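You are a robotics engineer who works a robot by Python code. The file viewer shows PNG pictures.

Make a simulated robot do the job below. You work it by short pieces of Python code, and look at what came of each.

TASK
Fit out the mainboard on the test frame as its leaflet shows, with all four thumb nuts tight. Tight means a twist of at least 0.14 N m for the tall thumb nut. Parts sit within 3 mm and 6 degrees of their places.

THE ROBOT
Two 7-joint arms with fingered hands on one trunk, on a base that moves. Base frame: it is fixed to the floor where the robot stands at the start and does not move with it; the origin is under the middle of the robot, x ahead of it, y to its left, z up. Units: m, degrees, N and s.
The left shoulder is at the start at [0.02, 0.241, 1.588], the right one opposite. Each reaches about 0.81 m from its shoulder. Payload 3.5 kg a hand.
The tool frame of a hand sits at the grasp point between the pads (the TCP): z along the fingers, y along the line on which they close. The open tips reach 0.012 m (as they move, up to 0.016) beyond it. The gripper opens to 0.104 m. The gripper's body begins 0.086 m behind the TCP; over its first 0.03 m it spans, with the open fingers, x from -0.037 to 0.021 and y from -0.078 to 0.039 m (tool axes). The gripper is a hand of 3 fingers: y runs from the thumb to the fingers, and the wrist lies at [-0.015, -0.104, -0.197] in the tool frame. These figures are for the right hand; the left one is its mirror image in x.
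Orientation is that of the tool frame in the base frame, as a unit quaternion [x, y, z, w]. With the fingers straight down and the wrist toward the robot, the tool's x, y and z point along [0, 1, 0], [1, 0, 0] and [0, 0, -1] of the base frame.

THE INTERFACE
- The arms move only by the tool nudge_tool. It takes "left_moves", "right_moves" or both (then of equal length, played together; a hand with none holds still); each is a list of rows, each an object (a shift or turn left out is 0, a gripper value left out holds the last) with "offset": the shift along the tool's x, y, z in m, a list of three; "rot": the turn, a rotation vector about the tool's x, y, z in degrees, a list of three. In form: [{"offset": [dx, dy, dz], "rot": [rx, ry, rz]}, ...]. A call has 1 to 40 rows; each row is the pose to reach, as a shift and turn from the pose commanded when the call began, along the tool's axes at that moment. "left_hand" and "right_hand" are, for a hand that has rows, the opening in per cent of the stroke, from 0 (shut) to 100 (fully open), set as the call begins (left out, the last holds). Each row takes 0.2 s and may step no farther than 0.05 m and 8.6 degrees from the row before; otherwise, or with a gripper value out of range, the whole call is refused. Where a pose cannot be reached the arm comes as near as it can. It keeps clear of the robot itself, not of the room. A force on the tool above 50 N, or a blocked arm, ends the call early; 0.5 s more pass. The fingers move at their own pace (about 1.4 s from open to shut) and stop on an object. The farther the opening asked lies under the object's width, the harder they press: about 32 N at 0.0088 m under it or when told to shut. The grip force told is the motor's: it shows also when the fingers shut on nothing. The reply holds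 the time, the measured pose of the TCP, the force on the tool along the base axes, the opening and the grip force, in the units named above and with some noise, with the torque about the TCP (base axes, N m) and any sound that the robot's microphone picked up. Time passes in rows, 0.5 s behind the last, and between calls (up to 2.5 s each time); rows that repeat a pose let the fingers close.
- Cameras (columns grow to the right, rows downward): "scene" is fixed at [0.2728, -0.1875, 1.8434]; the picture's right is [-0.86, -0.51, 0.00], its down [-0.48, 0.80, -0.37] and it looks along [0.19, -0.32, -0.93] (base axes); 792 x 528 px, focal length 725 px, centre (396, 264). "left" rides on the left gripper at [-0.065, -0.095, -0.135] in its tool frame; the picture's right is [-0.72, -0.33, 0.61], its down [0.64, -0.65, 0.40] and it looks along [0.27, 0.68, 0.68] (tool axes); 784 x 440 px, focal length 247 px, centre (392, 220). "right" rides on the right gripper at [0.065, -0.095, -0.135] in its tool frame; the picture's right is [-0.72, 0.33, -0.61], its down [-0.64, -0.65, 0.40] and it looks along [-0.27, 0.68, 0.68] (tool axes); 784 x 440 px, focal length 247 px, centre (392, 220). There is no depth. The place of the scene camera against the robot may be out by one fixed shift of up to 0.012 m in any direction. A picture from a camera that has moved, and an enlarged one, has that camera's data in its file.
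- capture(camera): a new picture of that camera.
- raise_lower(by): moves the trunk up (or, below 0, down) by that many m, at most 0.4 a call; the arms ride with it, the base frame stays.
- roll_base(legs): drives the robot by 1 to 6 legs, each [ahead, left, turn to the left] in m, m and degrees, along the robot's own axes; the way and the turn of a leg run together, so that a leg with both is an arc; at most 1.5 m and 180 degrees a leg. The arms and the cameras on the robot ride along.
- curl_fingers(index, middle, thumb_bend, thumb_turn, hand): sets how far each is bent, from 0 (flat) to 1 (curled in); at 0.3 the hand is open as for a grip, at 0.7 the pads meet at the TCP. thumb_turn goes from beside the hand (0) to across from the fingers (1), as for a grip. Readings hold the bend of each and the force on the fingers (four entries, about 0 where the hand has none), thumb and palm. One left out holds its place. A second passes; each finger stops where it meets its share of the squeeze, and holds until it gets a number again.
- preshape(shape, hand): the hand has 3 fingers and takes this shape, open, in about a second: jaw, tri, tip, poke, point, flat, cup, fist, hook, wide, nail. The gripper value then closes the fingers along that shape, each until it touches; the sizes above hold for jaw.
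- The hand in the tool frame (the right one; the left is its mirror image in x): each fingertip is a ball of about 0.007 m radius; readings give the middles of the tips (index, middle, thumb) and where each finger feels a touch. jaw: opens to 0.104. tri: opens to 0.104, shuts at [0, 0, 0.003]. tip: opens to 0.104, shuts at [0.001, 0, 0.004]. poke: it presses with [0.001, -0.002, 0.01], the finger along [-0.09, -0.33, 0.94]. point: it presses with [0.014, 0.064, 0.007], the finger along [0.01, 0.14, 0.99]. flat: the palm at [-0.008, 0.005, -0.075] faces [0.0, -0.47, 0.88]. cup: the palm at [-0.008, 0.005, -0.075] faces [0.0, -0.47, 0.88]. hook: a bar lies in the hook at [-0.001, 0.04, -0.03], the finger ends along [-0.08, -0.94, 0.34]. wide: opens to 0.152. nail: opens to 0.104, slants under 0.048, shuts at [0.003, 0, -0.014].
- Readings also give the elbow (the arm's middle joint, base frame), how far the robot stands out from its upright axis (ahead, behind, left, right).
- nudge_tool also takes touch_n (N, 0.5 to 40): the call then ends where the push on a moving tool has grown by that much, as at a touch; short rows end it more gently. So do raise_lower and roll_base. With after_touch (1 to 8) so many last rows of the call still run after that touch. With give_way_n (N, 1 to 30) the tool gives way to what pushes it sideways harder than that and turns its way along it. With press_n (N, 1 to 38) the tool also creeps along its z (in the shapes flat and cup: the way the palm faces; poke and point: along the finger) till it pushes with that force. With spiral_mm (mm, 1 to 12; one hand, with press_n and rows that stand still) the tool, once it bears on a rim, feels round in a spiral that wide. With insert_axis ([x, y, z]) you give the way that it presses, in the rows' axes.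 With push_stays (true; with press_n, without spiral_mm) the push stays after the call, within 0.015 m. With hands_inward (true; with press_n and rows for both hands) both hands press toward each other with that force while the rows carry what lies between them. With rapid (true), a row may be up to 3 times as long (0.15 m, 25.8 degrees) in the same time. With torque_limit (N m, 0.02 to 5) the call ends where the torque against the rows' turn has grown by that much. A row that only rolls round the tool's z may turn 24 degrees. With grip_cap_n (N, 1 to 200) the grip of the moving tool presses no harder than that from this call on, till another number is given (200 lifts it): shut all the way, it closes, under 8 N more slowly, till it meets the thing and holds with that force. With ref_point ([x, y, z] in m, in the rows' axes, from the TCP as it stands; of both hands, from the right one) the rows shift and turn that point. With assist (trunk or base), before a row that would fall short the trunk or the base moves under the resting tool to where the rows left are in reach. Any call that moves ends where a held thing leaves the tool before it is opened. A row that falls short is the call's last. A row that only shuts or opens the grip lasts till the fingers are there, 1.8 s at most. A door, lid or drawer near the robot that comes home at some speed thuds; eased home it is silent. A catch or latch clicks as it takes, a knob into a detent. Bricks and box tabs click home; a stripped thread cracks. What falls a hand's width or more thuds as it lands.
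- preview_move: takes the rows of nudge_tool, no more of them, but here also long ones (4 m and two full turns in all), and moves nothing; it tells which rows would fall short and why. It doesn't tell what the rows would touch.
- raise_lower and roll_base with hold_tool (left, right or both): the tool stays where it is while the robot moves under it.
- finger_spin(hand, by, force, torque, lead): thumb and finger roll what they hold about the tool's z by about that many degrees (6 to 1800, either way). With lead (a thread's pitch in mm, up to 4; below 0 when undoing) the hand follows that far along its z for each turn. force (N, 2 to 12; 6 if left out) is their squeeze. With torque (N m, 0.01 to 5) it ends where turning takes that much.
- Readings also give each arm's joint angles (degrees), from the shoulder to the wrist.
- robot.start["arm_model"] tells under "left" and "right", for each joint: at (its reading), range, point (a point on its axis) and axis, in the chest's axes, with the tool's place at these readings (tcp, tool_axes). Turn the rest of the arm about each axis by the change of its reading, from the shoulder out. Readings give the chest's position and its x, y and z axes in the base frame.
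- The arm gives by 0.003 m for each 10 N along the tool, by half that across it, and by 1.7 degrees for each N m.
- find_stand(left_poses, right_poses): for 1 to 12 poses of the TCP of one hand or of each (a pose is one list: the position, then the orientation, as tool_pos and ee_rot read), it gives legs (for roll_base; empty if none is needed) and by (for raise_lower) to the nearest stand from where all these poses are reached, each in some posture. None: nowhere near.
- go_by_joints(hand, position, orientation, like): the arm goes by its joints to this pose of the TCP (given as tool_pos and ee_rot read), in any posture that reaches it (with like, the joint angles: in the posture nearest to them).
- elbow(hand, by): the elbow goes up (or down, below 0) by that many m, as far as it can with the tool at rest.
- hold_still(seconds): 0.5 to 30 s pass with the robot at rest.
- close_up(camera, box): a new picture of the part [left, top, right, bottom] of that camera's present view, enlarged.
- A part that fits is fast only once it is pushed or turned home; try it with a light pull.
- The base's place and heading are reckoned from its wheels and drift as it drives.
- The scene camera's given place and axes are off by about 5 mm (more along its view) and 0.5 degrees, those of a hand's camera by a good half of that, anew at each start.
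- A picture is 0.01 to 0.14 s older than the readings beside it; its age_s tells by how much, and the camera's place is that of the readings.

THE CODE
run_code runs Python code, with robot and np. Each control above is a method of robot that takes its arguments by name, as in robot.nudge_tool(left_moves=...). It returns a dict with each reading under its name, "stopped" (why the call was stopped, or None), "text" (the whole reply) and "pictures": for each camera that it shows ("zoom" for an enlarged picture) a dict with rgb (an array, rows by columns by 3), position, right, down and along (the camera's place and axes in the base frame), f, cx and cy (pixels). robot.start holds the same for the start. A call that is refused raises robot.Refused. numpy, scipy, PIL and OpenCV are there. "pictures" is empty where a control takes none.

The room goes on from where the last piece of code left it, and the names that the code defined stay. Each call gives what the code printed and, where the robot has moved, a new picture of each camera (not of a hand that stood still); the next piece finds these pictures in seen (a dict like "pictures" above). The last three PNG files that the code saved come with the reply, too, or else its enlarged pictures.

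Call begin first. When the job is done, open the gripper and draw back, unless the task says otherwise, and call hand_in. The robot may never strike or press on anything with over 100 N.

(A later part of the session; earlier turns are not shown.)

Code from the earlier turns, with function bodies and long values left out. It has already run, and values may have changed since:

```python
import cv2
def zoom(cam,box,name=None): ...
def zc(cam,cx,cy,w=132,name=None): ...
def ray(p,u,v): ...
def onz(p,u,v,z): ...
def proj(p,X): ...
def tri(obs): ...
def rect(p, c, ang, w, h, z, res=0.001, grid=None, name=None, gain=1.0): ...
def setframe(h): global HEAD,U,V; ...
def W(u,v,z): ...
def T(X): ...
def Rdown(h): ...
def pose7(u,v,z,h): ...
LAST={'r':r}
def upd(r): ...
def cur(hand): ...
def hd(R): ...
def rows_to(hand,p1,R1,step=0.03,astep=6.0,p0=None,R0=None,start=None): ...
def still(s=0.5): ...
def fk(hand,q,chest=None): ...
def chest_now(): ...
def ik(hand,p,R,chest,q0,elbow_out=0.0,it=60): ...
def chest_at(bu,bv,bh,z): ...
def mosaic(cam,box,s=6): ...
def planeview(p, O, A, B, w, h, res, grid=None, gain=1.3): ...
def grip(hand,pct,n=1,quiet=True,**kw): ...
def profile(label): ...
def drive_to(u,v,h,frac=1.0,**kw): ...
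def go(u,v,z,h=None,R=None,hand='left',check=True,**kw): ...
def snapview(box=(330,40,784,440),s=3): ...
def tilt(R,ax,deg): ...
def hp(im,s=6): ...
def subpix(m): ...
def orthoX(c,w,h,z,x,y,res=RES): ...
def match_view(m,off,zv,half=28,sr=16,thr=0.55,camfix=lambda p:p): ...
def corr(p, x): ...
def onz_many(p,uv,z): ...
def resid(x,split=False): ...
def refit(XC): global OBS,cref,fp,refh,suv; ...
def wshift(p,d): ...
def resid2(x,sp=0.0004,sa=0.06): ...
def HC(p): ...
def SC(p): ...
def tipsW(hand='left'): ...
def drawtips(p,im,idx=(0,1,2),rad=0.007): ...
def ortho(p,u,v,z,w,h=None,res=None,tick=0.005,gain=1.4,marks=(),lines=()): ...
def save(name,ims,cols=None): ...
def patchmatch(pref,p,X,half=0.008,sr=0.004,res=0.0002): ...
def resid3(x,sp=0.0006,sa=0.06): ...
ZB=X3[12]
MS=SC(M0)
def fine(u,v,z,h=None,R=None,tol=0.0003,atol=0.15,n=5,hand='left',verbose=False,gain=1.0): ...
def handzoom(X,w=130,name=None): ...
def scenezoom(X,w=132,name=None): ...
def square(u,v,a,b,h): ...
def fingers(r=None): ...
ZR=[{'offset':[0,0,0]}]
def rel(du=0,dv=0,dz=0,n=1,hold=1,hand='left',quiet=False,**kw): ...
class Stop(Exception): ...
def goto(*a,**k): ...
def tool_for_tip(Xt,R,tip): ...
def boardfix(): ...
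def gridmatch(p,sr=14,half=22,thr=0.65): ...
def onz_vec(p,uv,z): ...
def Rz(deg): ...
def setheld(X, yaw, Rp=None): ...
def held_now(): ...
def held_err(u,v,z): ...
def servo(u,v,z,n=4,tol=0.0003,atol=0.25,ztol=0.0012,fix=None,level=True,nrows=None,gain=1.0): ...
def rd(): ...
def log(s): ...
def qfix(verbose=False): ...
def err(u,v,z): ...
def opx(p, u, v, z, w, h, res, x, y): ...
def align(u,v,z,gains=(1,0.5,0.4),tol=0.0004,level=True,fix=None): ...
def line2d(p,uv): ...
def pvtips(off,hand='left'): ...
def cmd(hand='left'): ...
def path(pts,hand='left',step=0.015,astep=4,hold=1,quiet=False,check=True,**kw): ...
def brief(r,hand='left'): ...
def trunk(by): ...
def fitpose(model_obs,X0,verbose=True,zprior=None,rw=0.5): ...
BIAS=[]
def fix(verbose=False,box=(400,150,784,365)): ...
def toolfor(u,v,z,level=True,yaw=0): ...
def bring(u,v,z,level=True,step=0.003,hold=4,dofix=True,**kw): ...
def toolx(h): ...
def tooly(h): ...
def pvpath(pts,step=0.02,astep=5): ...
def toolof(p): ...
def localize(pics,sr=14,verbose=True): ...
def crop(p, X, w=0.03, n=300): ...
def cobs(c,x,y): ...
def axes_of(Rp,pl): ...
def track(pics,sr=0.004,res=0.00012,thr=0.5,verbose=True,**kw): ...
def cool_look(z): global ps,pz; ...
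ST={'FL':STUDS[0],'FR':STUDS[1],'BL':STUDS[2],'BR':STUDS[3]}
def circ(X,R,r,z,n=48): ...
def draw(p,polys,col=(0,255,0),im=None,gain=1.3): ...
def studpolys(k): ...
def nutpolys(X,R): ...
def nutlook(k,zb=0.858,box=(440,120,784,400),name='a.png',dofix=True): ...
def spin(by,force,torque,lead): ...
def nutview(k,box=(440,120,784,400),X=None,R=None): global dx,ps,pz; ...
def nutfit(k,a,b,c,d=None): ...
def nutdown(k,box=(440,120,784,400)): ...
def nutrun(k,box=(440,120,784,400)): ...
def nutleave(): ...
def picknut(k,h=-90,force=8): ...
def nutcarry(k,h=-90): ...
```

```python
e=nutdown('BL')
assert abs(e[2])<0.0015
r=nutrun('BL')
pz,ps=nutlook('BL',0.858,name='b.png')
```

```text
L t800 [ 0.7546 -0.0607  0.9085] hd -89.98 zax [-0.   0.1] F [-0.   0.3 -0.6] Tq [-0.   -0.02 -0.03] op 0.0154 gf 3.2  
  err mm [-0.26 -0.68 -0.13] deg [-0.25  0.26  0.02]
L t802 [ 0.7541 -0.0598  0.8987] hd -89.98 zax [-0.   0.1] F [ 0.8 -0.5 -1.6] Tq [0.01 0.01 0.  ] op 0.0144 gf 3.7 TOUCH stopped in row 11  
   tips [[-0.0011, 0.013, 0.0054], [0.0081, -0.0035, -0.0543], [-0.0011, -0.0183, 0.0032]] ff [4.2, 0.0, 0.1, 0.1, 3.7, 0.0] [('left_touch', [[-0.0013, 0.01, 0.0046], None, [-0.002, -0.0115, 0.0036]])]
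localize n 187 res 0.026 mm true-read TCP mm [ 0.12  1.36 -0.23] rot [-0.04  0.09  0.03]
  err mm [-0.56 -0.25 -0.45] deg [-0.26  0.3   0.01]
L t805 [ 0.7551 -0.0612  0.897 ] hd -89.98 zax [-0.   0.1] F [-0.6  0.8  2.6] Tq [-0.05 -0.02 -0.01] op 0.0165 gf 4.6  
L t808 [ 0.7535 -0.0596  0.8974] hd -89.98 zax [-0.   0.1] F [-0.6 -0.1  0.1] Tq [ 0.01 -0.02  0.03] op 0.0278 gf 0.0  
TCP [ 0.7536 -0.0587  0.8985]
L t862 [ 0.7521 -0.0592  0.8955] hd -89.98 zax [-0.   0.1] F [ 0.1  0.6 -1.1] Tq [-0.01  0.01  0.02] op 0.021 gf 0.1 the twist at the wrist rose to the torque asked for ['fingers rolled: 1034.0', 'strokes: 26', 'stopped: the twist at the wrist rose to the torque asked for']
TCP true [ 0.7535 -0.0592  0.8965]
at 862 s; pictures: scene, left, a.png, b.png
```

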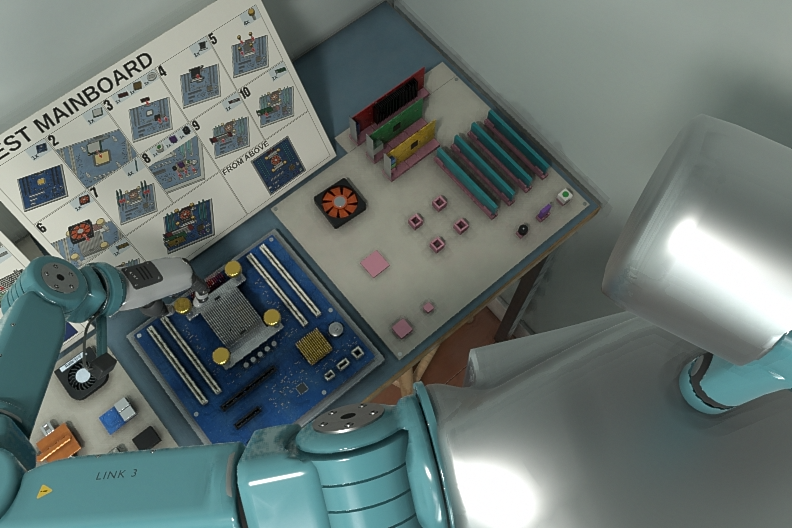

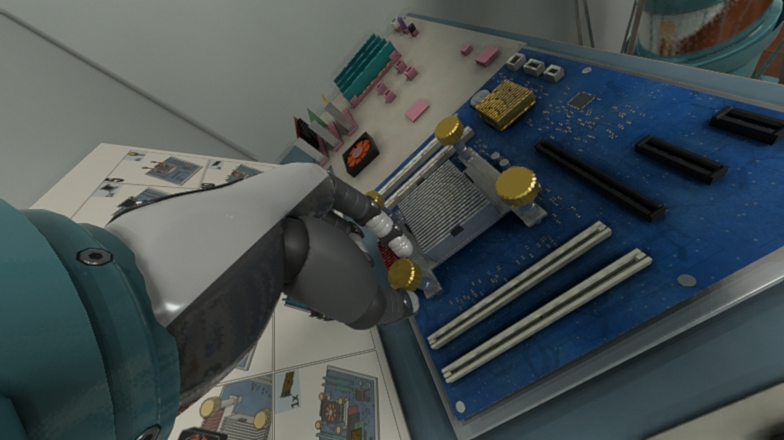

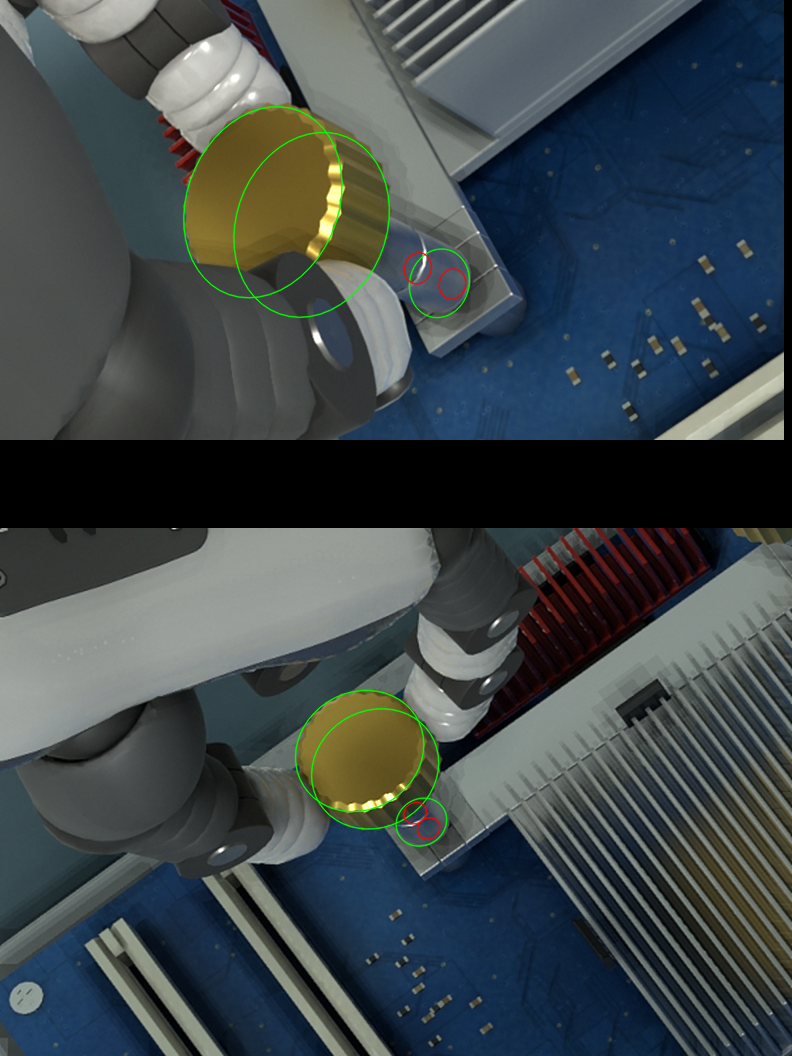

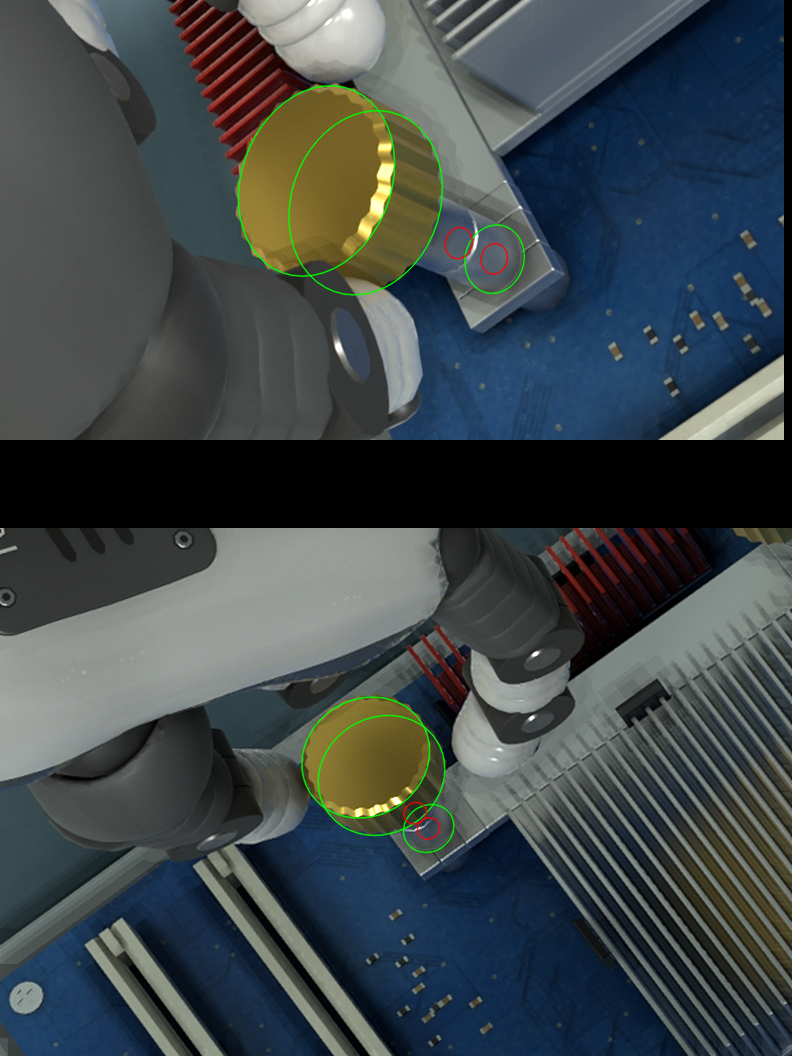

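```python
r=spin(240,12,0.19,0.8);print(r['text'][-400:]);fingers()
pz,ps=nutlook('BL',0.858,name='b.png')
```

```text
L t934 [ 0.7532 -0.0607  0.898 ] hd -91.15 zax [-0.   0.1] F [ 0.3  0.5 -0.5] Tq [-0.01  0.02 -0.01] op 0.0394 gf 0.1 the twist at the wrist rose to the torque asked for ['fingers rolled: 235.0', 'strokes: 11', 'stopped: the twist at the wrist rose to the torque asked for']
 [-0.0461, -0.5488, 0.9721]
trunk travel left (down, up): [-0.369, 0.386]
robot x, y, heading: [0.1247, -0.3497, -45.2]
stands out: [0.403, 0.24, 0.609, 0.323]
chest position: [0.147, -0.3699, 1.2742]
chest axes: [[0.7038, -0.7059, -0.079], [0.7082, 0.7061, 0.0], [0.0558, -0.056, 0.9969]]
stops so far: 1
fingers rolled: 235.0
strokes: 11
stopped: the twist at the wrist rose to the torque asked for
   tips [[0.0004, 0.0259, 0.0037], [0.009, -0.0041, -0.0466], [-0.0005, -0.0267, 0.0028]] ff [0.1, 0.1, 0.1, 0.0, 0.0, 0.1] []
TCP true [ 0.7541 -0.0592  0.8986]
at 935 s; pictures: scene, left, b.png
```

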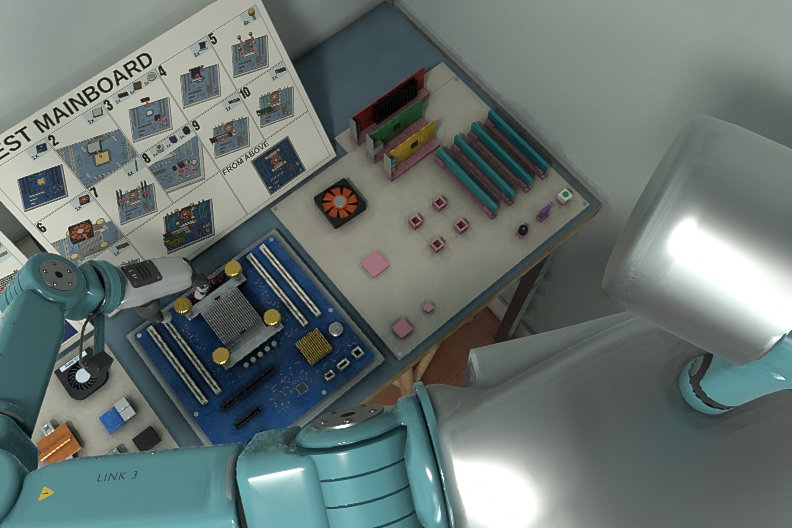

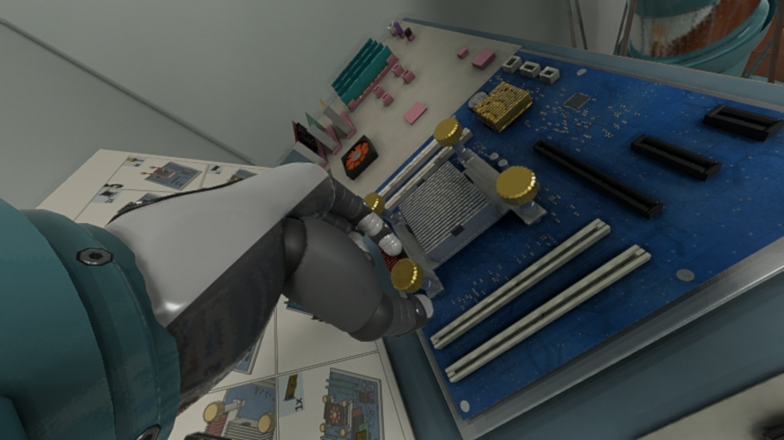

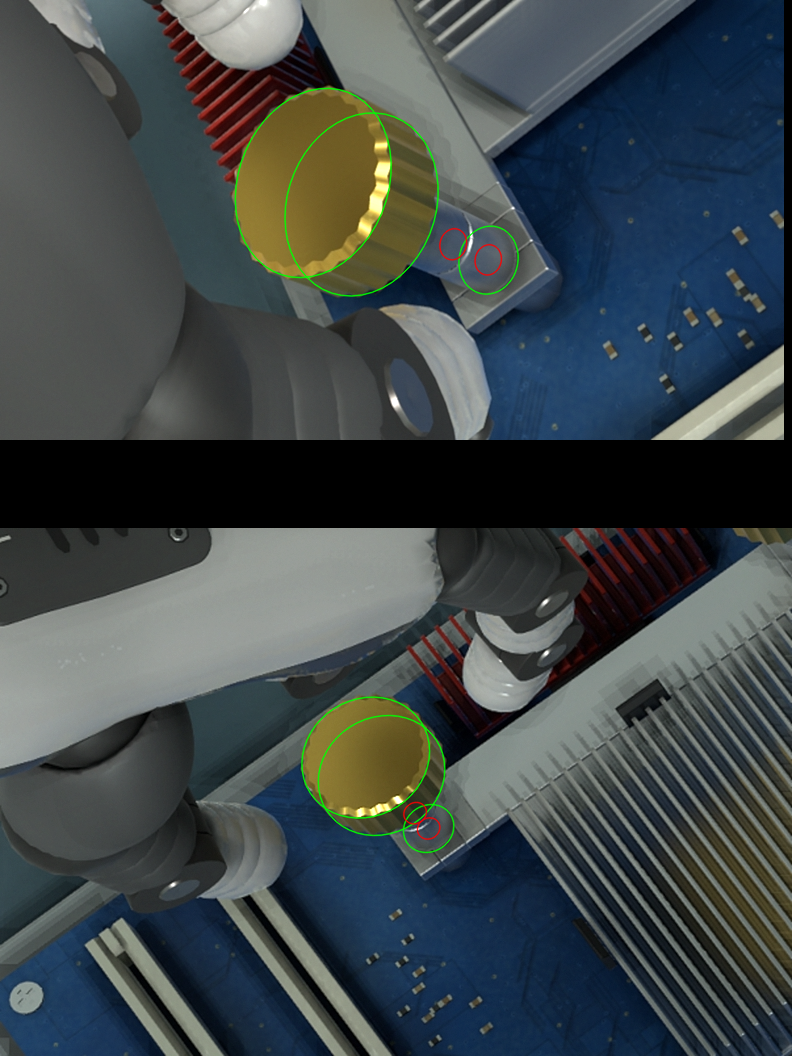

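```python
def tq(n=5):
    out=[];F=[]
    for i in range(n):
        r=still(0.5);out.append(r['left_torque']);F.append(r['left_mean force'])
    return T(np.mean(out,0)),T(np.mean(F,0))
def rimangle(k,p,zt=0.899,rr=0.0107):
    a=np.linspace(0,2*np.pi,720,endpoint=False)
    P=W(*ST[k],zt)+np.array([W(rr*np.cos(t),rr*np.sin(t),0) for t in a]);c=proj(p,P)
    im=p['rgb'].astype(np.float32);y=cv2.remap(im,(c[:,0]-0.5).astype(np.float32)[None],(c[:,1]-0.5).astype(np.float32)[None],cv2.INTER_LINEAR)[0]
    return y
def checknut(k,h0=-78,target=0.17,force=20,maxsteps=14,step=2.5):
    s=ST[k];b=T(np.mean(BIAS,0)[:3]) if BIAS else np.zeros(3)
    grip('left',30,n=3)
    r=path([(s[0]-b[0],s[1]-b[1],0.8975-b[2],h0,0.003)],hold=3,astep=3)
    t0,f0=tq(4);print('zero',t0,f0)
    r=upd(robot.nudge_tool(left_moves=ZR*8,left_hand=0,grip_cap_n=force));brief(r);fingers()
    t,f=tq(3);print('gripped',t,f)
    ims=[]
    for i in range(maxsteps):
        r=upd(robot.nudge_tool(left_moves=[{'rot':[0,0,step/2]},{'rot':[0,0,step]},{'rot':[0,0,step]}]))
        t,f=tq(3);r=LAST['r'];print(i,'hd %.1f'%hd(cur('left')[1]),'Tz %.3f'%t[2],'F',np.round(f,1),'ff',r['left_finger forces'][0],r['left_finger forces'][4],r['left_touch'],r['text'].count('heard'))
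        ims.append(scenezoom(W(*s,0.899),40)['rgb'][::2,::2])
        if t[2]>=target: break
    save('a.png',ims,4)
checknut('BL')
```

```text
L t938 [ 0.7531 -0.0583  0.896 ] hd -78.11 zax [-0.   0.1] F [-0.1  1.5 -0.4] Tq [ 0.    0.02 -0.01] op 0.0314 gf 0.1  
zero [ 0.0158 -0.0078  0.    ] [0.0933 0.0051 0.045 ]
L t942 [ 0.7516 -0.0606  0.896 ] hd -78.45 zax [-0.3  0.1] F [-3.2 -1.7  0.4] Tq [-0.03  0.03 -0.12] op 0.015 gf 20.2  
   tips [[-0.001, 0.0133, 0.0037], [0.0088, -0.0018, -0.0582], [0.0011, -0.0162, 0.0026]] ff [20.0, 0.0, 0.0, 0.1, 17.8, 0.1] [('left_touch', [[0.0004, 0.0095, 0.0041], None, [0.0025, -0.011, 0.0019]])]
gripped [-0.0201  0.0073 -0.1033] [-3.4449 -1.0403  0.    ]
0 hd -80.4 Tz -0.107 F [-2.8 -1.   0. ] ff 20.6 17.3 [[0.0005, 0.0099, 0.0041], None, [-0.0004, -0.0112, 0.0018]] 0
1 hd -82.9 Tz -0.107 F [-2.8 -0.1  0. ] ff 19.6 17.2 [[0.0002, 0.0102, 0.0043], None, [-0.0016, -0.011, 0.002]] 0
2 hd -85.6 Tz -0.090 F [-3.4  0.2  0.1] ff 18.7 17.4 [[-0.0003, 0.0097, 0.0039], None, [0.0002, -0.0109, 0.0034]] 0
3 hd -88.1 Tz -0.023 F [-3.2  0.1  0.2] ff 18.0 17.7 [[-0.0004, 0.0104, 0.0043], None, [-0.0011, -0.0112, 0.0023]] 0
4 hd -90.6 Tz 0.033 F [-3.9  0.   0.4] ff 17.6 18.7 [[-0.0001, 0.0101, 0.0038], None, [-0.0013, -0.0108, 0.0027]] 0
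5 hd -92.8 Tz 0.073 F [-5.5 -1.1  0.2] ff 18.7 19.5 [[0.0002, 0.01, 0.0045], None, [0.0001, -0.0112, 0.0022]] 0
6 hd -95.2 Tz 0.157 F [-4.9  0.8  0.5] ff 17.4 20.6 [[-0.0009, 0.0097, 0.0036], None, [0.0002, -0.0113, 0.0036]] 0
7 hd -97.5 Tz 0.190 F [-3.9  0.1 -0. ] ff 18.0 21.0 [[-0.0007, 0.01, 0.0035], None, [0.0019, -0.0114, 0.0029]] 0
at 962 s; pictures: scene, left, a.png
```

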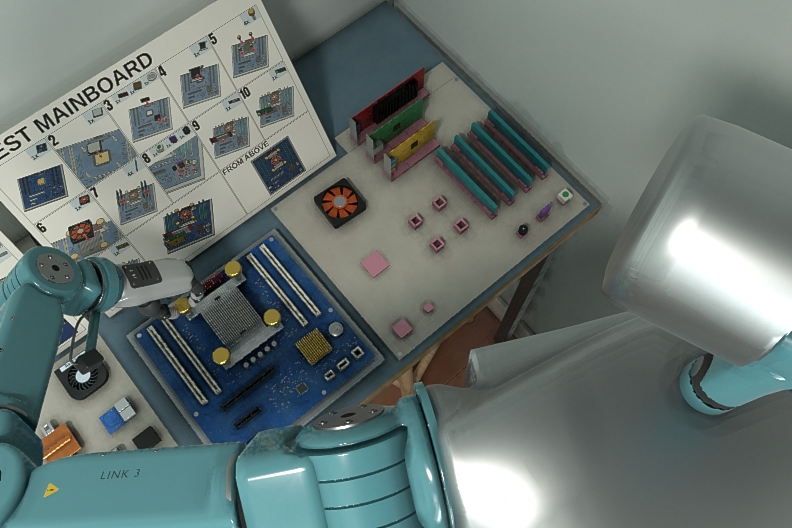

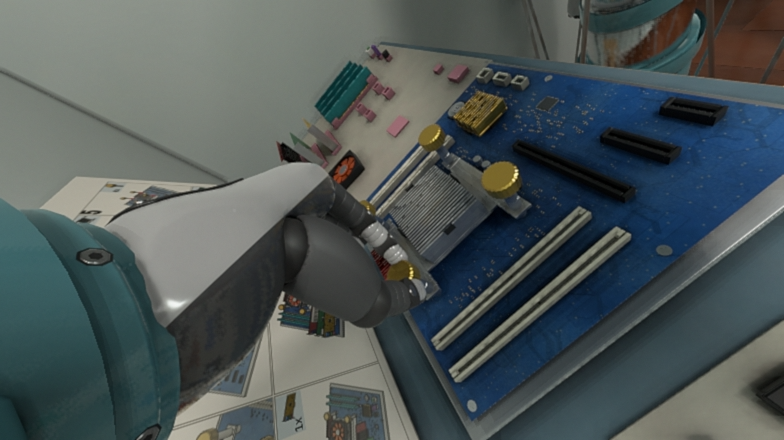

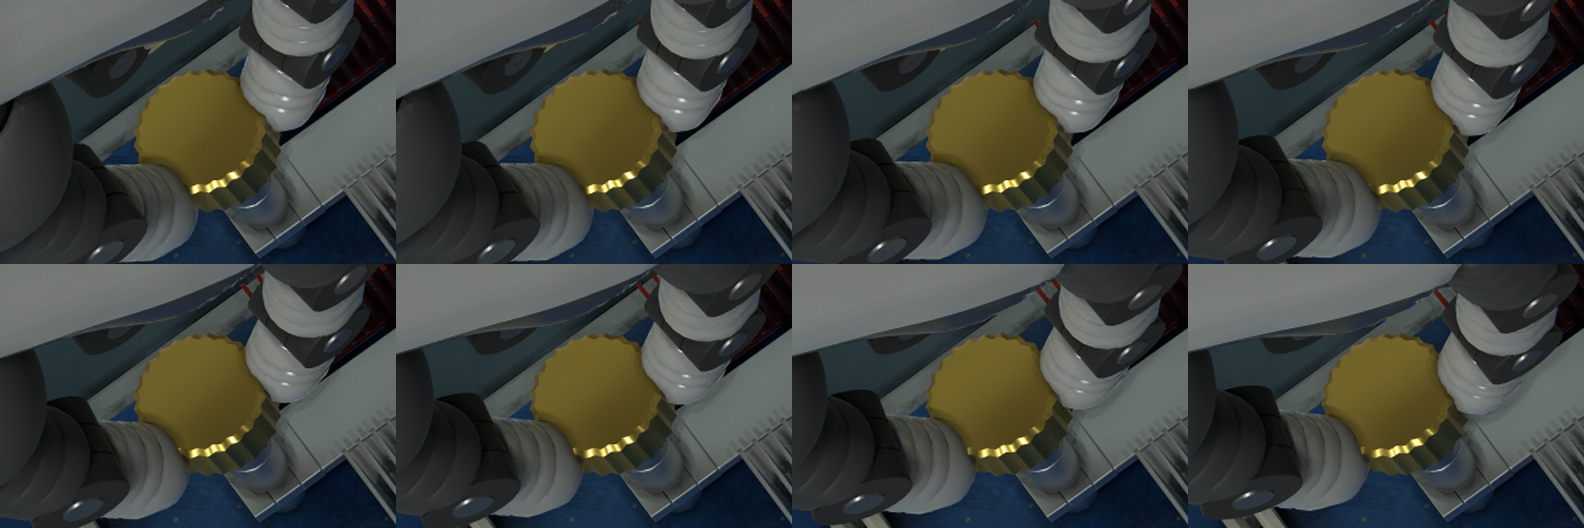

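```python
def polar(k,p=None,zt=0.899):
    p=p or scenezoom(W(*ST[k],zt),40)
    a=np.linspace(0,2*np.pi,1440,endpoint=False);rr=np.linspace(0.009,0.0125,40)
    A,Rr=np.meshgrid(a,rr);U=W(1,0,0);V=W(0,1,0)
    P=W(*ST[k],zt)+(Rr*np.cos(A))[...,None]*U+(Rr*np.sin(A))[...,None]*V;c=proj(p,P.reshape(-1,3)).reshape(40,1440,2)
    return cv2.remap(p['rgb'],(c[...,0]-0.5).astype(np.float32),(c[...,1]-0.5).astype(np.float32),cv2.INTER_LINEAR)
P1=polar('BL');t,f=tq(5);print(t,f)
r=grip('left',33,n=5,quiet=False)
P2=polar('BL')
save('a.png',[np.clip(P*1.6,0,255).astype(np.uint8) for P in (P1,P2)],1)
```

```text
[-0.0197  0.0145  0.18  ] [-4.9342  0.5776 -0.076 ]
L t968 [ 0.7499 -0.0581  0.8962] hd -97.35 zax [-0.3  0.2] F [-0.8 -0.1  0.1] Tq [-0.04 -0.01 -0.01] op 0.0341 gf 0.1
at 968 s; pictures: scene, left, a.png
```

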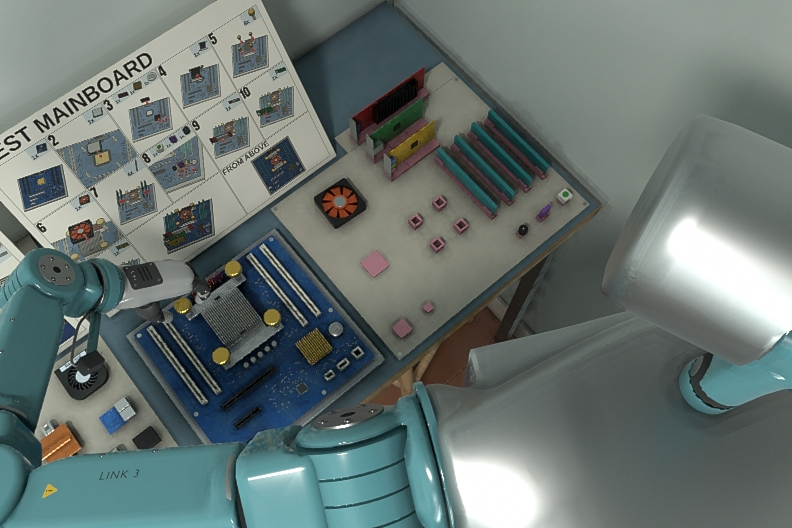

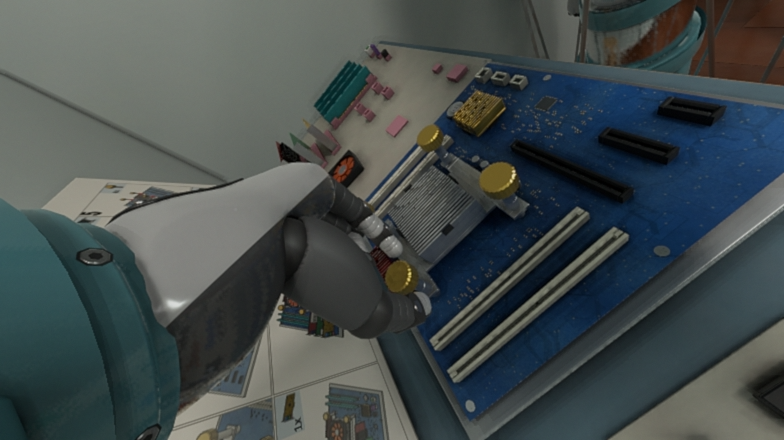

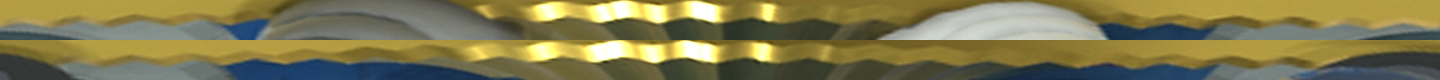

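```python
def tonut(k,h=-90):
    s=ST[k];p=T(cmd()[0])
    grip('left',33,n=2)
    r=path([(p[0],p[1],0.915,None,0.005),(p[0],p[1],0.93,h,0.01),(s[0],s[1]-0.0005,0.93,h,0.02),(s[0],s[1]-0.0005,0.915,h,0.006)],hold=2)
    BIAS.clear();fix(False,(440,120,784,400));b=T(np.mean(BIAS,0)[:3])*0.67
    r=path([(s[0]-b[0],s[1]-0.0005-b[1],0.8972-b[2],h,0.004)],hold=3,touch_n=3);assert not r['stopped']
    fix(False,(440,120,784,400));print('TCP',T(LAST['true'][0]))
tonut('FR')
P0=polar('FR')
r=spin(300,12,0.19,0.8)
P1=polar('FR')
save('a.png',[np.clip(P*1.6,0,255).astype(np.uint8) for P in (P0,P1)],1)
```

```text
L t972 [ 0.6621 -0.1433  0.9153] hd -90.09 zax [-0.   0.2] F [ 0.6 -0.6  0.2] Tq [ 0.   -0.01 -0.03] op 0.0341 gf 0.1  
L t974 [ 0.6619 -0.1431  0.8958] hd -90.09 zax [-0.   0.2] F [-0.5 -0.4  0.4] Tq [ 0.    0.   -0.01] op 0.0341 gf 0.0  
TCP [ 0.6615 -0.1432  0.8966]
L t1002 [ 0.6622 -0.144   0.8995] hd -90.09 zax [0.1 0.1] F [-0.1  1.6 -0.7] Tq [ 0.01 -0.02 -0.01] op 0.0248 gf 0.0  ['fingers rolled: 298.0', 'strokes: 13']
at 1002 s; pictures: scene, left, a.png
```

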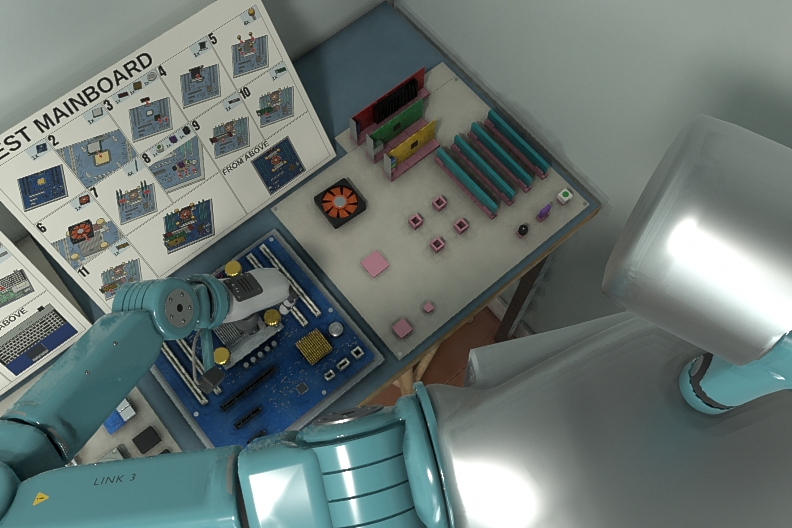

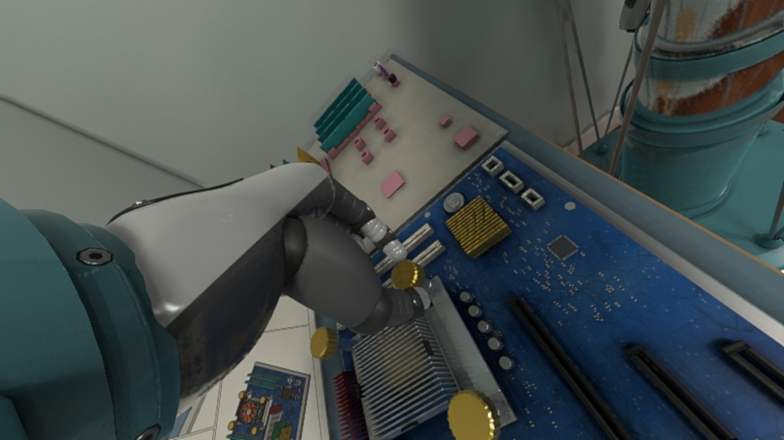

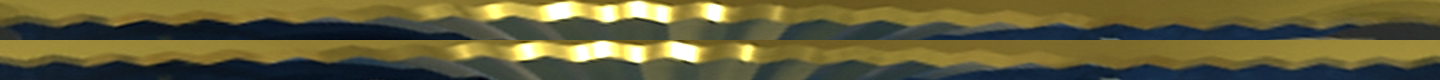

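```python
def wristtight(k,h0=-70,target=0.18,force=20,hmin=-118,step=3.0):
    s=ST[k];b=T(np.mean(BIAS,0)[:3]) if BIAS else np.zeros(3)
    grip('left',31,n=4)
    r=path([(s[0]-b[0],s[1]-b[1],0.8975-b[2],h0,0.003)],hold=3,astep=4)
    Ps=[polar(k)]
    r=upd(robot.nudge_tool(left_moves=ZR*8,left_hand=0,grip_cap_n=force));brief(r)
    t,f=tq(2);print('gripped',np.round(t,3),np.round(f,1));Ps.append(polar(k));ok=False
    while hd(cur('left')[1])>hmin:
        st=step if t[2]<0.12 else 2.0
        r=upd(robot.nudge_tool(left_moves=[{'rot':[0,0,st/2]},{'rot':[0,0,st]},{'rot':[0,0,st]}]));hrd='heard' in r['text']
        if r['stopped'] or hrd: print(r['text']);break
        t,f=tq(2 if t[2]<0.1 else 4);r=LAST['r'];print('hd %.1f'%hd(cur('left')[1]),'Tz %.3f'%t[2],'F',np.round(f,1),'ff',r['left_finger forces'][0],r['left_finger forces'][4])
        Ps.append(polar(k))
        if t[2]>=target:
            t,f=tq(6);print('  confirm %.3f'%t[2])
            if t[2]>=target-0.01: ok=True;break
    r=grip('left',33,n=5);Ps.append(polar(k))
    save('a.png',[np.clip(P*1.6,0,255).astype(np.uint8) for P in Ps],1)
    return ok
print(wristtight('FR'))
```

```text
L t1005 [ 0.6617 -0.1435  0.8964] hd -69.96 zax [ 0.  -0.1] F [0.4 0.1 0.4] Tq [-0.01 -0.    0.03] op 0.0302 gf 0.1  
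L t1008 [ 0.6616 -0.144   0.896 ] hd -70.08 zax [ 0.  -0.1] F [-0.5 -1.1  0.7] Tq [-0.01  0.03 -0.04] op 0.0152 gf 20.2  
gripped [ 0.    0.   -0.05] [-0.5 -1.3 -0.1]
hd -73.1 Tz 0.015 F [ 1.3 -2.1  0. ] ff 19.5 17.5
hd -75.9 Tz 0.025 F [ 0.6 -0.5  0.4] ff 8.7 8.3
hd -79.1 Tz -0.090 F [-6.4 -1.5  0.2] ff 21.5 17.7
hd -82.2 Tz -0.075 F [-7.1 -2.6  0. ] ff 18.5 14.9
hd -85.0 Tz -0.005 F [-7.7 -2.7 -0.1] ff 17.6 16.1
hd -88.0 Tz 0.045 F [-9.6 -1.9  0.1] ff 16.8 19.1
hd -90.9 Tz 0.130 F [-9.7 -1.7 -0. ] ff 16.6 21.5
hd -93.1 Tz 0.093 F [-15.9   0.1  -0.1] ff 16.5 18.1
hd -95.9 Tz 0.110 F [-15.4   0.5  -0.1] ff 16.0 17.5
hd -99.0 Tz 0.092 F [-16.7   1.4   0.1] ff 17.6 18.1
hd -101.7 Tz 0.075 F [-17.7   1.1  -0.2] ff 18.2 18.4
hd -105.3 Tz 0.125 F [-17.1   1.9   0.4] ff 17.0 19.0
hd -107.2 Tz 0.062 F [-16.7   2.5  -0.1] ff 17.0 12.0
hd -110.2 Tz 0.010 F [-15.8  -0.3   0.1] ff 16.4 12.3
hd -113.3 Tz -0.010 F [-15.9   0.8   0. ] ff 19.1 11.7
hd -116.3 Tz -0.010 F [-18.    1.3   0.7] ff 24.6 0.1
hd -119.2 Tz 0.010 F [-18.4   1.7   2.3] ff 24.4 0.1
False
at 1044 s; pictures: scene, left, a.png
```

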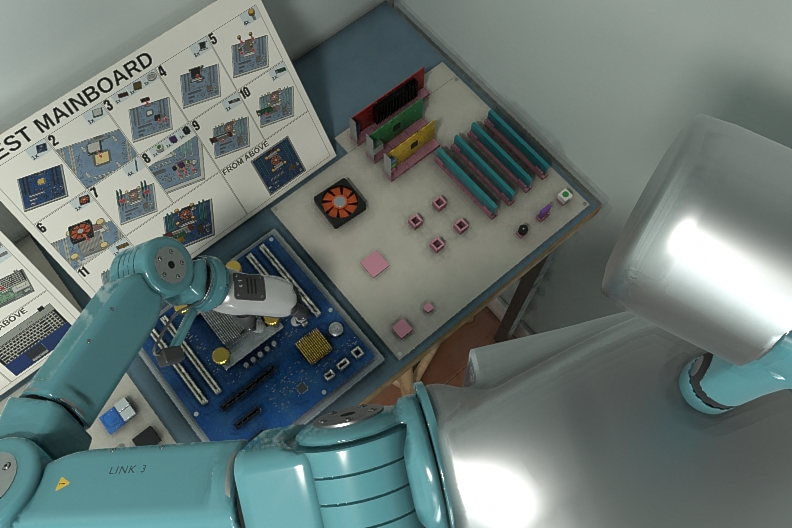

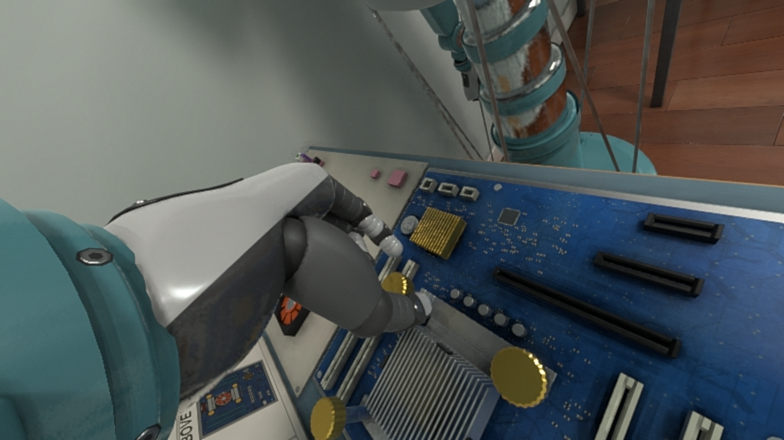

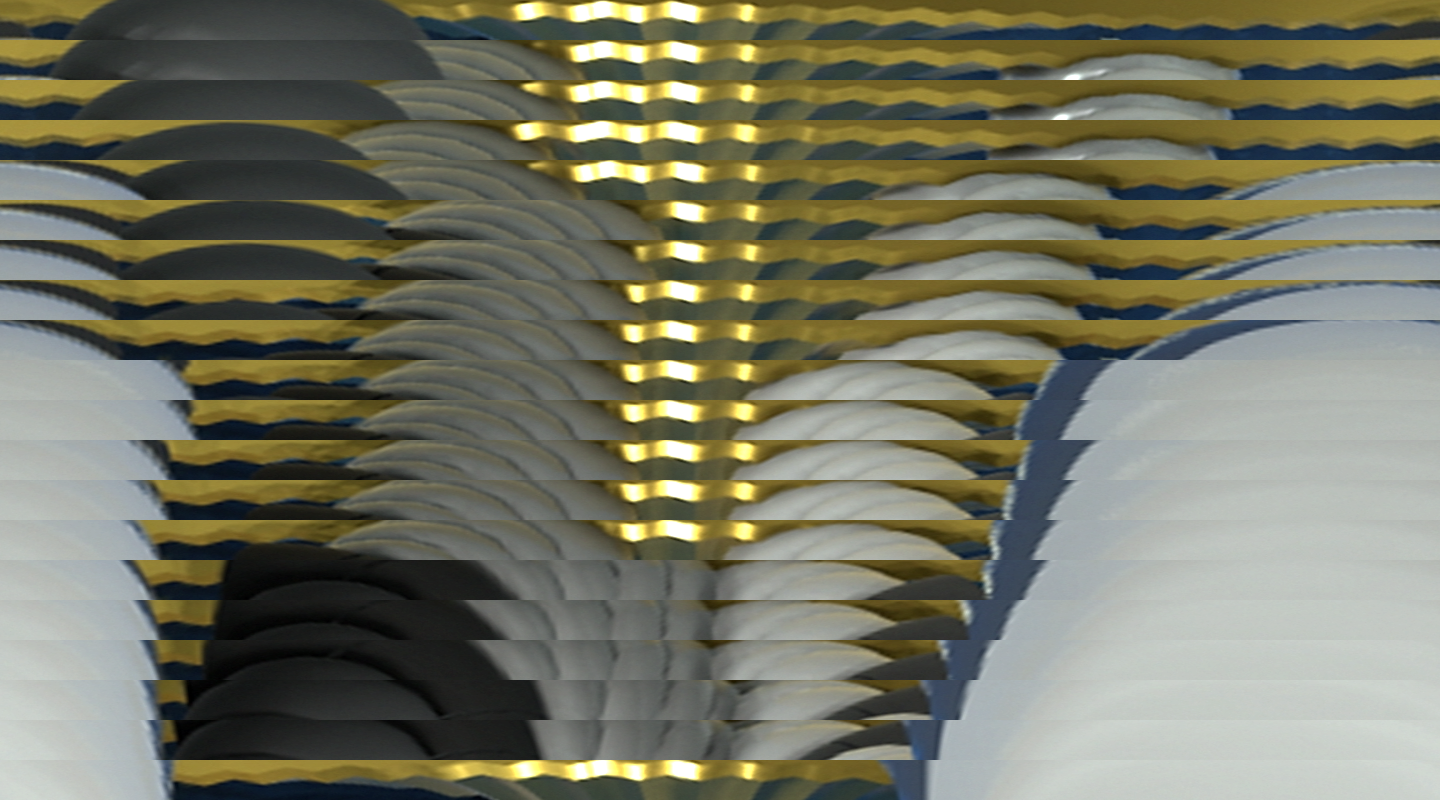

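```python
r=still(0.5);brief(r);print('cmd',T(cmd()[0]))
ps=scenezoom(W(0.57,-0.16,0.845),132)
a=ortho(ps,0.57,-0.16,ZB,0.12);b=ortho(MS,0.57,-0.16,ZB,0.12)
ga=cv2.cvtColor(a,cv2.COLOR_RGB2GRAY).astype(np.float32);gb=cv2.cvtColor(b,cv2.COLOR_RGB2GRAY).astype(np.float32)
print(cv2.phaseCorrelate(ga[350:620,60:330],gb[350:620,60:330]),0.12/700)
save('a.png',[a,b])
dx=fix(True,(440,120,784,400))
```

```text
L t1045 [ 0.6494 -0.143   0.8955] hd -119.23 zax [-1.5  0.3] F [-0.1  0.5  0.5] Tq [ 0.01 -0.02 -0.01] op 0.0349 gf 0.1  
cmd [ 0.6623 -0.1433  0.896 ]
((-0.99173711572044, 1.641564385179123), 0.7298742185992959) 0.00017142857142857143
localize n 215 res 0.027 mm true-read TCP mm [0.69 0.66 0.25] rot [ 0.04 -0.05  0.07]
at 1045 s; pictures: scene, a.png
```

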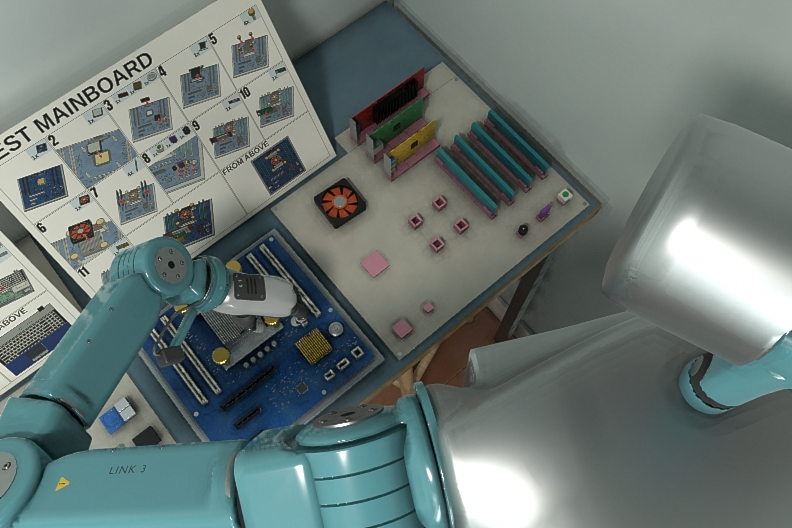

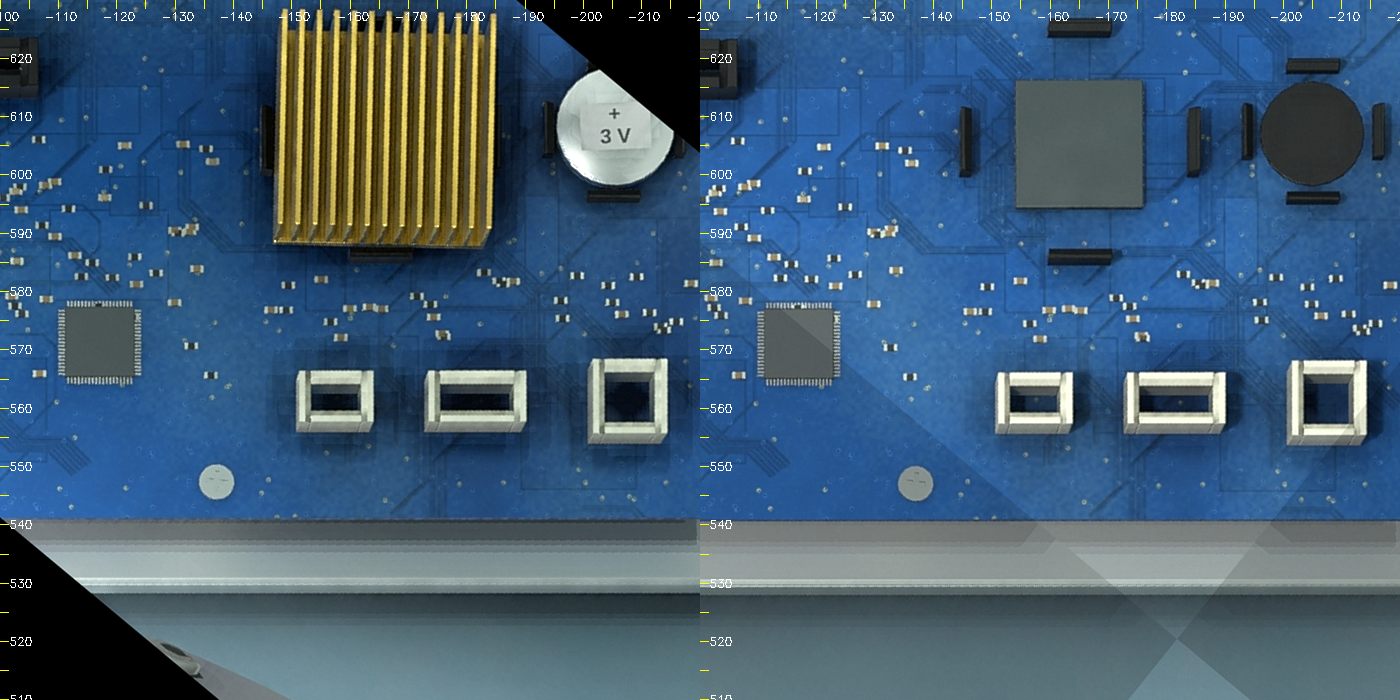

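```python
r=LAST['r'];print(r['left_joint angles'],[ (j['range']) for j in robot.start['arm_model']['left']['joints']] if 'joints' in robot.start['arm_model']['left'] else robot.start['arm_model']['left'].keys())
print(r['text'])
print(robot.preview_move(left_moves=[{'offset':[0,0,-0.005]}])['text'])
```

```text
[26.2, 77.1, -48.9, 108.7, 109.3, -58.5, -80.6] dict_keys(['at', 'range', 'point', 'axis', 'slides', 'tcp', 'tool_axes'])
time: 1044.9
left_tool_pos: [0.5695, -0.3433, 0.8955]
left_ee_rot: [0.914, -0.406, -0.013, -0.001]
left_ft_force: [0.1, 0.5, 0.5]
left_mean force: [0.07, -0.02, 0.35]
left_torque: [0.0, -0.02, -0.01]
left_opening: 0.0349
left_grasp_force: 0.1
left_shape: tip
left_bend: [0.56, 0.93, 0.57, 1.0]
left_finger forces: [0.0, 0.1, 0.0, 0.0, 0.1, 0.0]
left_fingertips: [[0.0006, 0.0239, 0.0042], [0.0086, -0.0038, -0.0474], [0.0, -0.0242, 0.0031]]
left_joint angles: [26.2, 77.1, -48.9, 108.7, 109.3, -58.5, -80.6]
left_elbow: [0.57, -0.0476, 1.1952]
right_tool_pos: [-0.1339, -0.4847, 0.4799]
right_ee_rot: [0.871, 0.363, -0.155, -0.291]
right_ft_force: [-0.3, 0.6, 0.7]
right_mean force: [0.07, -0.01, 0.04]
right_torque: [0.0, -0.02, 0.0]
right_opening: 0.0959
right_grasp_force: 0.1
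right_shape: fist
right_bend: [1.0, 1.0, 0.85, 0.85]
right_finger forces: [0.0, 0.0, 0.0, 0.0, 0.0, 0.0]
right_fingertips: [[0.0064, -0.0048, -0.0573], [-0.01, -0.0072, -0.0569], [0.0195, 0.0184, -0.0189]]
right_joint angles: [-6.5, 3.9, 0.6, 3.3, -5.1, 6.4, 3.7]
right_elbow: [-0.0461, -0.5488, 0.9721]
trunk travel left (down, up): [-0.368, 0.386]
robot x, y, heading: [0.1247, -0.3497, -45.2]
stands out: [0.38, 0.24, 0.598, 0.323]
chest position: [0.1468, -0.3701, 1.274]
chest axes: [[0.7038, -0.7059, -0.0792], [0.7082, 0.7061, 0.0], [0.0559, -0.0561, 0.9969]]
stops so far: 1
every row is in reach
left fingertips at the last pose, as now bent (base frame): [[0.564, -0.364, 0.897], [0.59, -0.352, 0.948], [0.6, -0.331, 0.898]]
at 1045 s; pictures: scene
```

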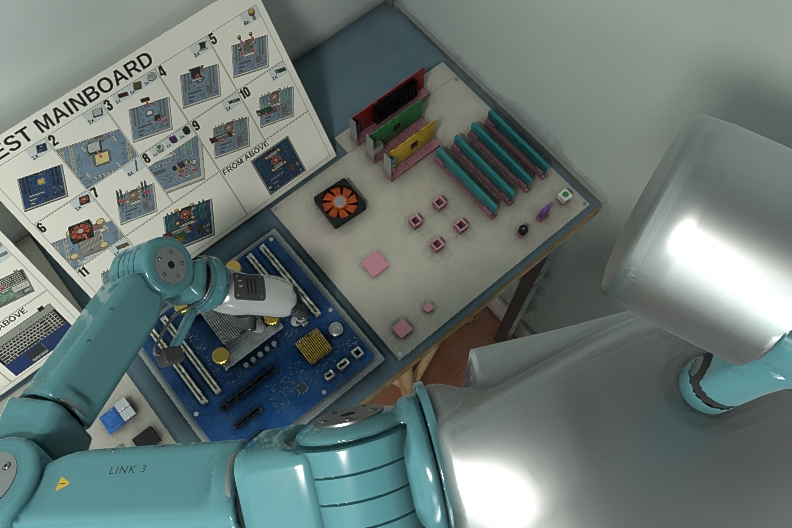

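```python
r=grip('left',38,n=2)
r=rel(dz=0.03,n=8,hold=2,touch_n=4)
print('cmd',T(cmd()[0]))
```

```text
L t1048 [ 0.6596 -0.1435  0.9262] hd -118.73 zax [-0.2  0.2] F [-0.4  0.2 -0.4] Tq [ 0.03 -0.01  0.02] op 0.0386 gf 0.1  
cmd [ 0.6618 -0.1432  0.926 ]
at 1048 s; pictures: scene, left
```

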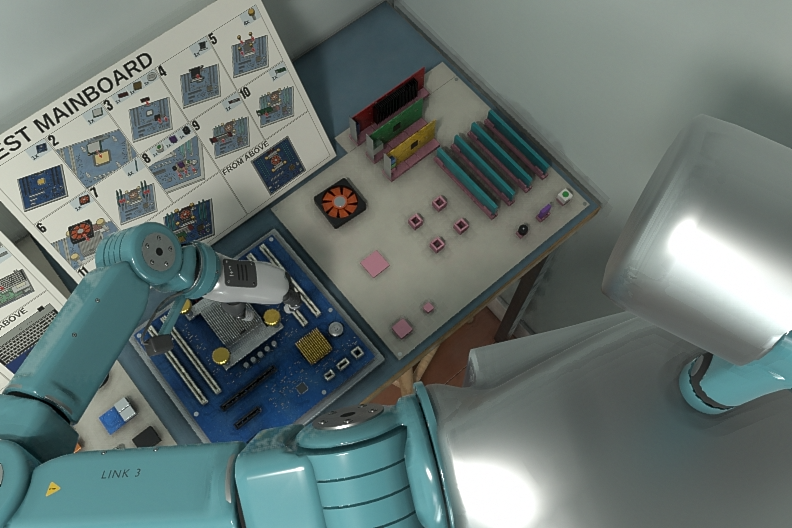

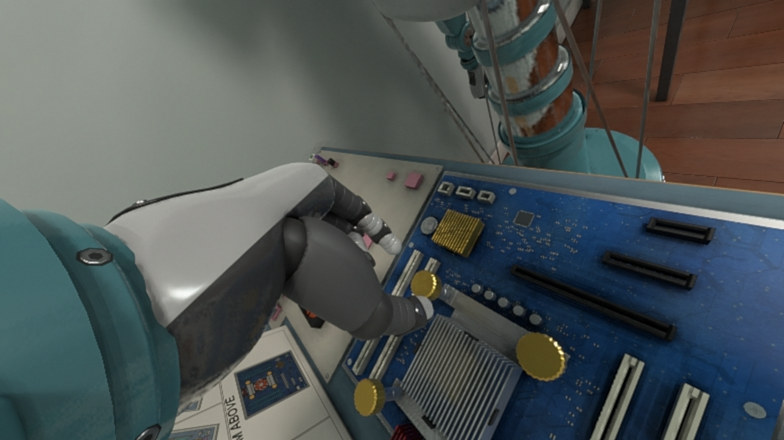

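```python
r=path([(0.662,-0.1433,0.945,-80,0.01)],hold=1)
r=upd(robot.preshape(shape='tri',hand='left'));fingers()
for pc in (36,24,16):
    r=grip('left',pc,n=5);print(pc,r['left_opening']);fingers()
r=grip('left',36,n=4)
```

```text
L t1050 [ 0.6607 -0.1426  0.946 ] hd -79.83 zax [-0.1  0.2] F [-0.1  0.1  0.4] Tq [ 0.02 -0.03 -0.03] op 0.0386 gf 0.2  
   tips [[-0.0078, 0.0576, 0.0023], [0.0091, 0.0552, 0.0038], [0.0003, -0.059, 0.0019]] ff [0.0, 0.0, 0.0, 0.0, 0.1, 0.0] []
36 0.0384
   tips [[-0.0093, 0.0255, 0.0038], [0.0082, 0.026, 0.0041], [0.0004, -0.0262, 0.0031]] ff [0.0, 0.0, 0.1, 0.0, 0.0, 0.0] []
24 0.0251
   tips [[-0.0087, 0.0189, 0.0043], [0.0089, 0.0197, 0.0046], [0.0001, -0.0201, 0.0024]] ff [0.0, 0.1, 0.0, 0.0, 0.0, 0.1] []
16 0.0182
   tips [[-0.0078, 0.015, 0.0037], [0.0088, 0.0154, 0.0046], [-0.0005, -0.0159, 0.0029]] ff [0.0, 0.0, 0.0, 0.1, 0.0, 0.1] []
at 1058 s; pictures: scene, left
```

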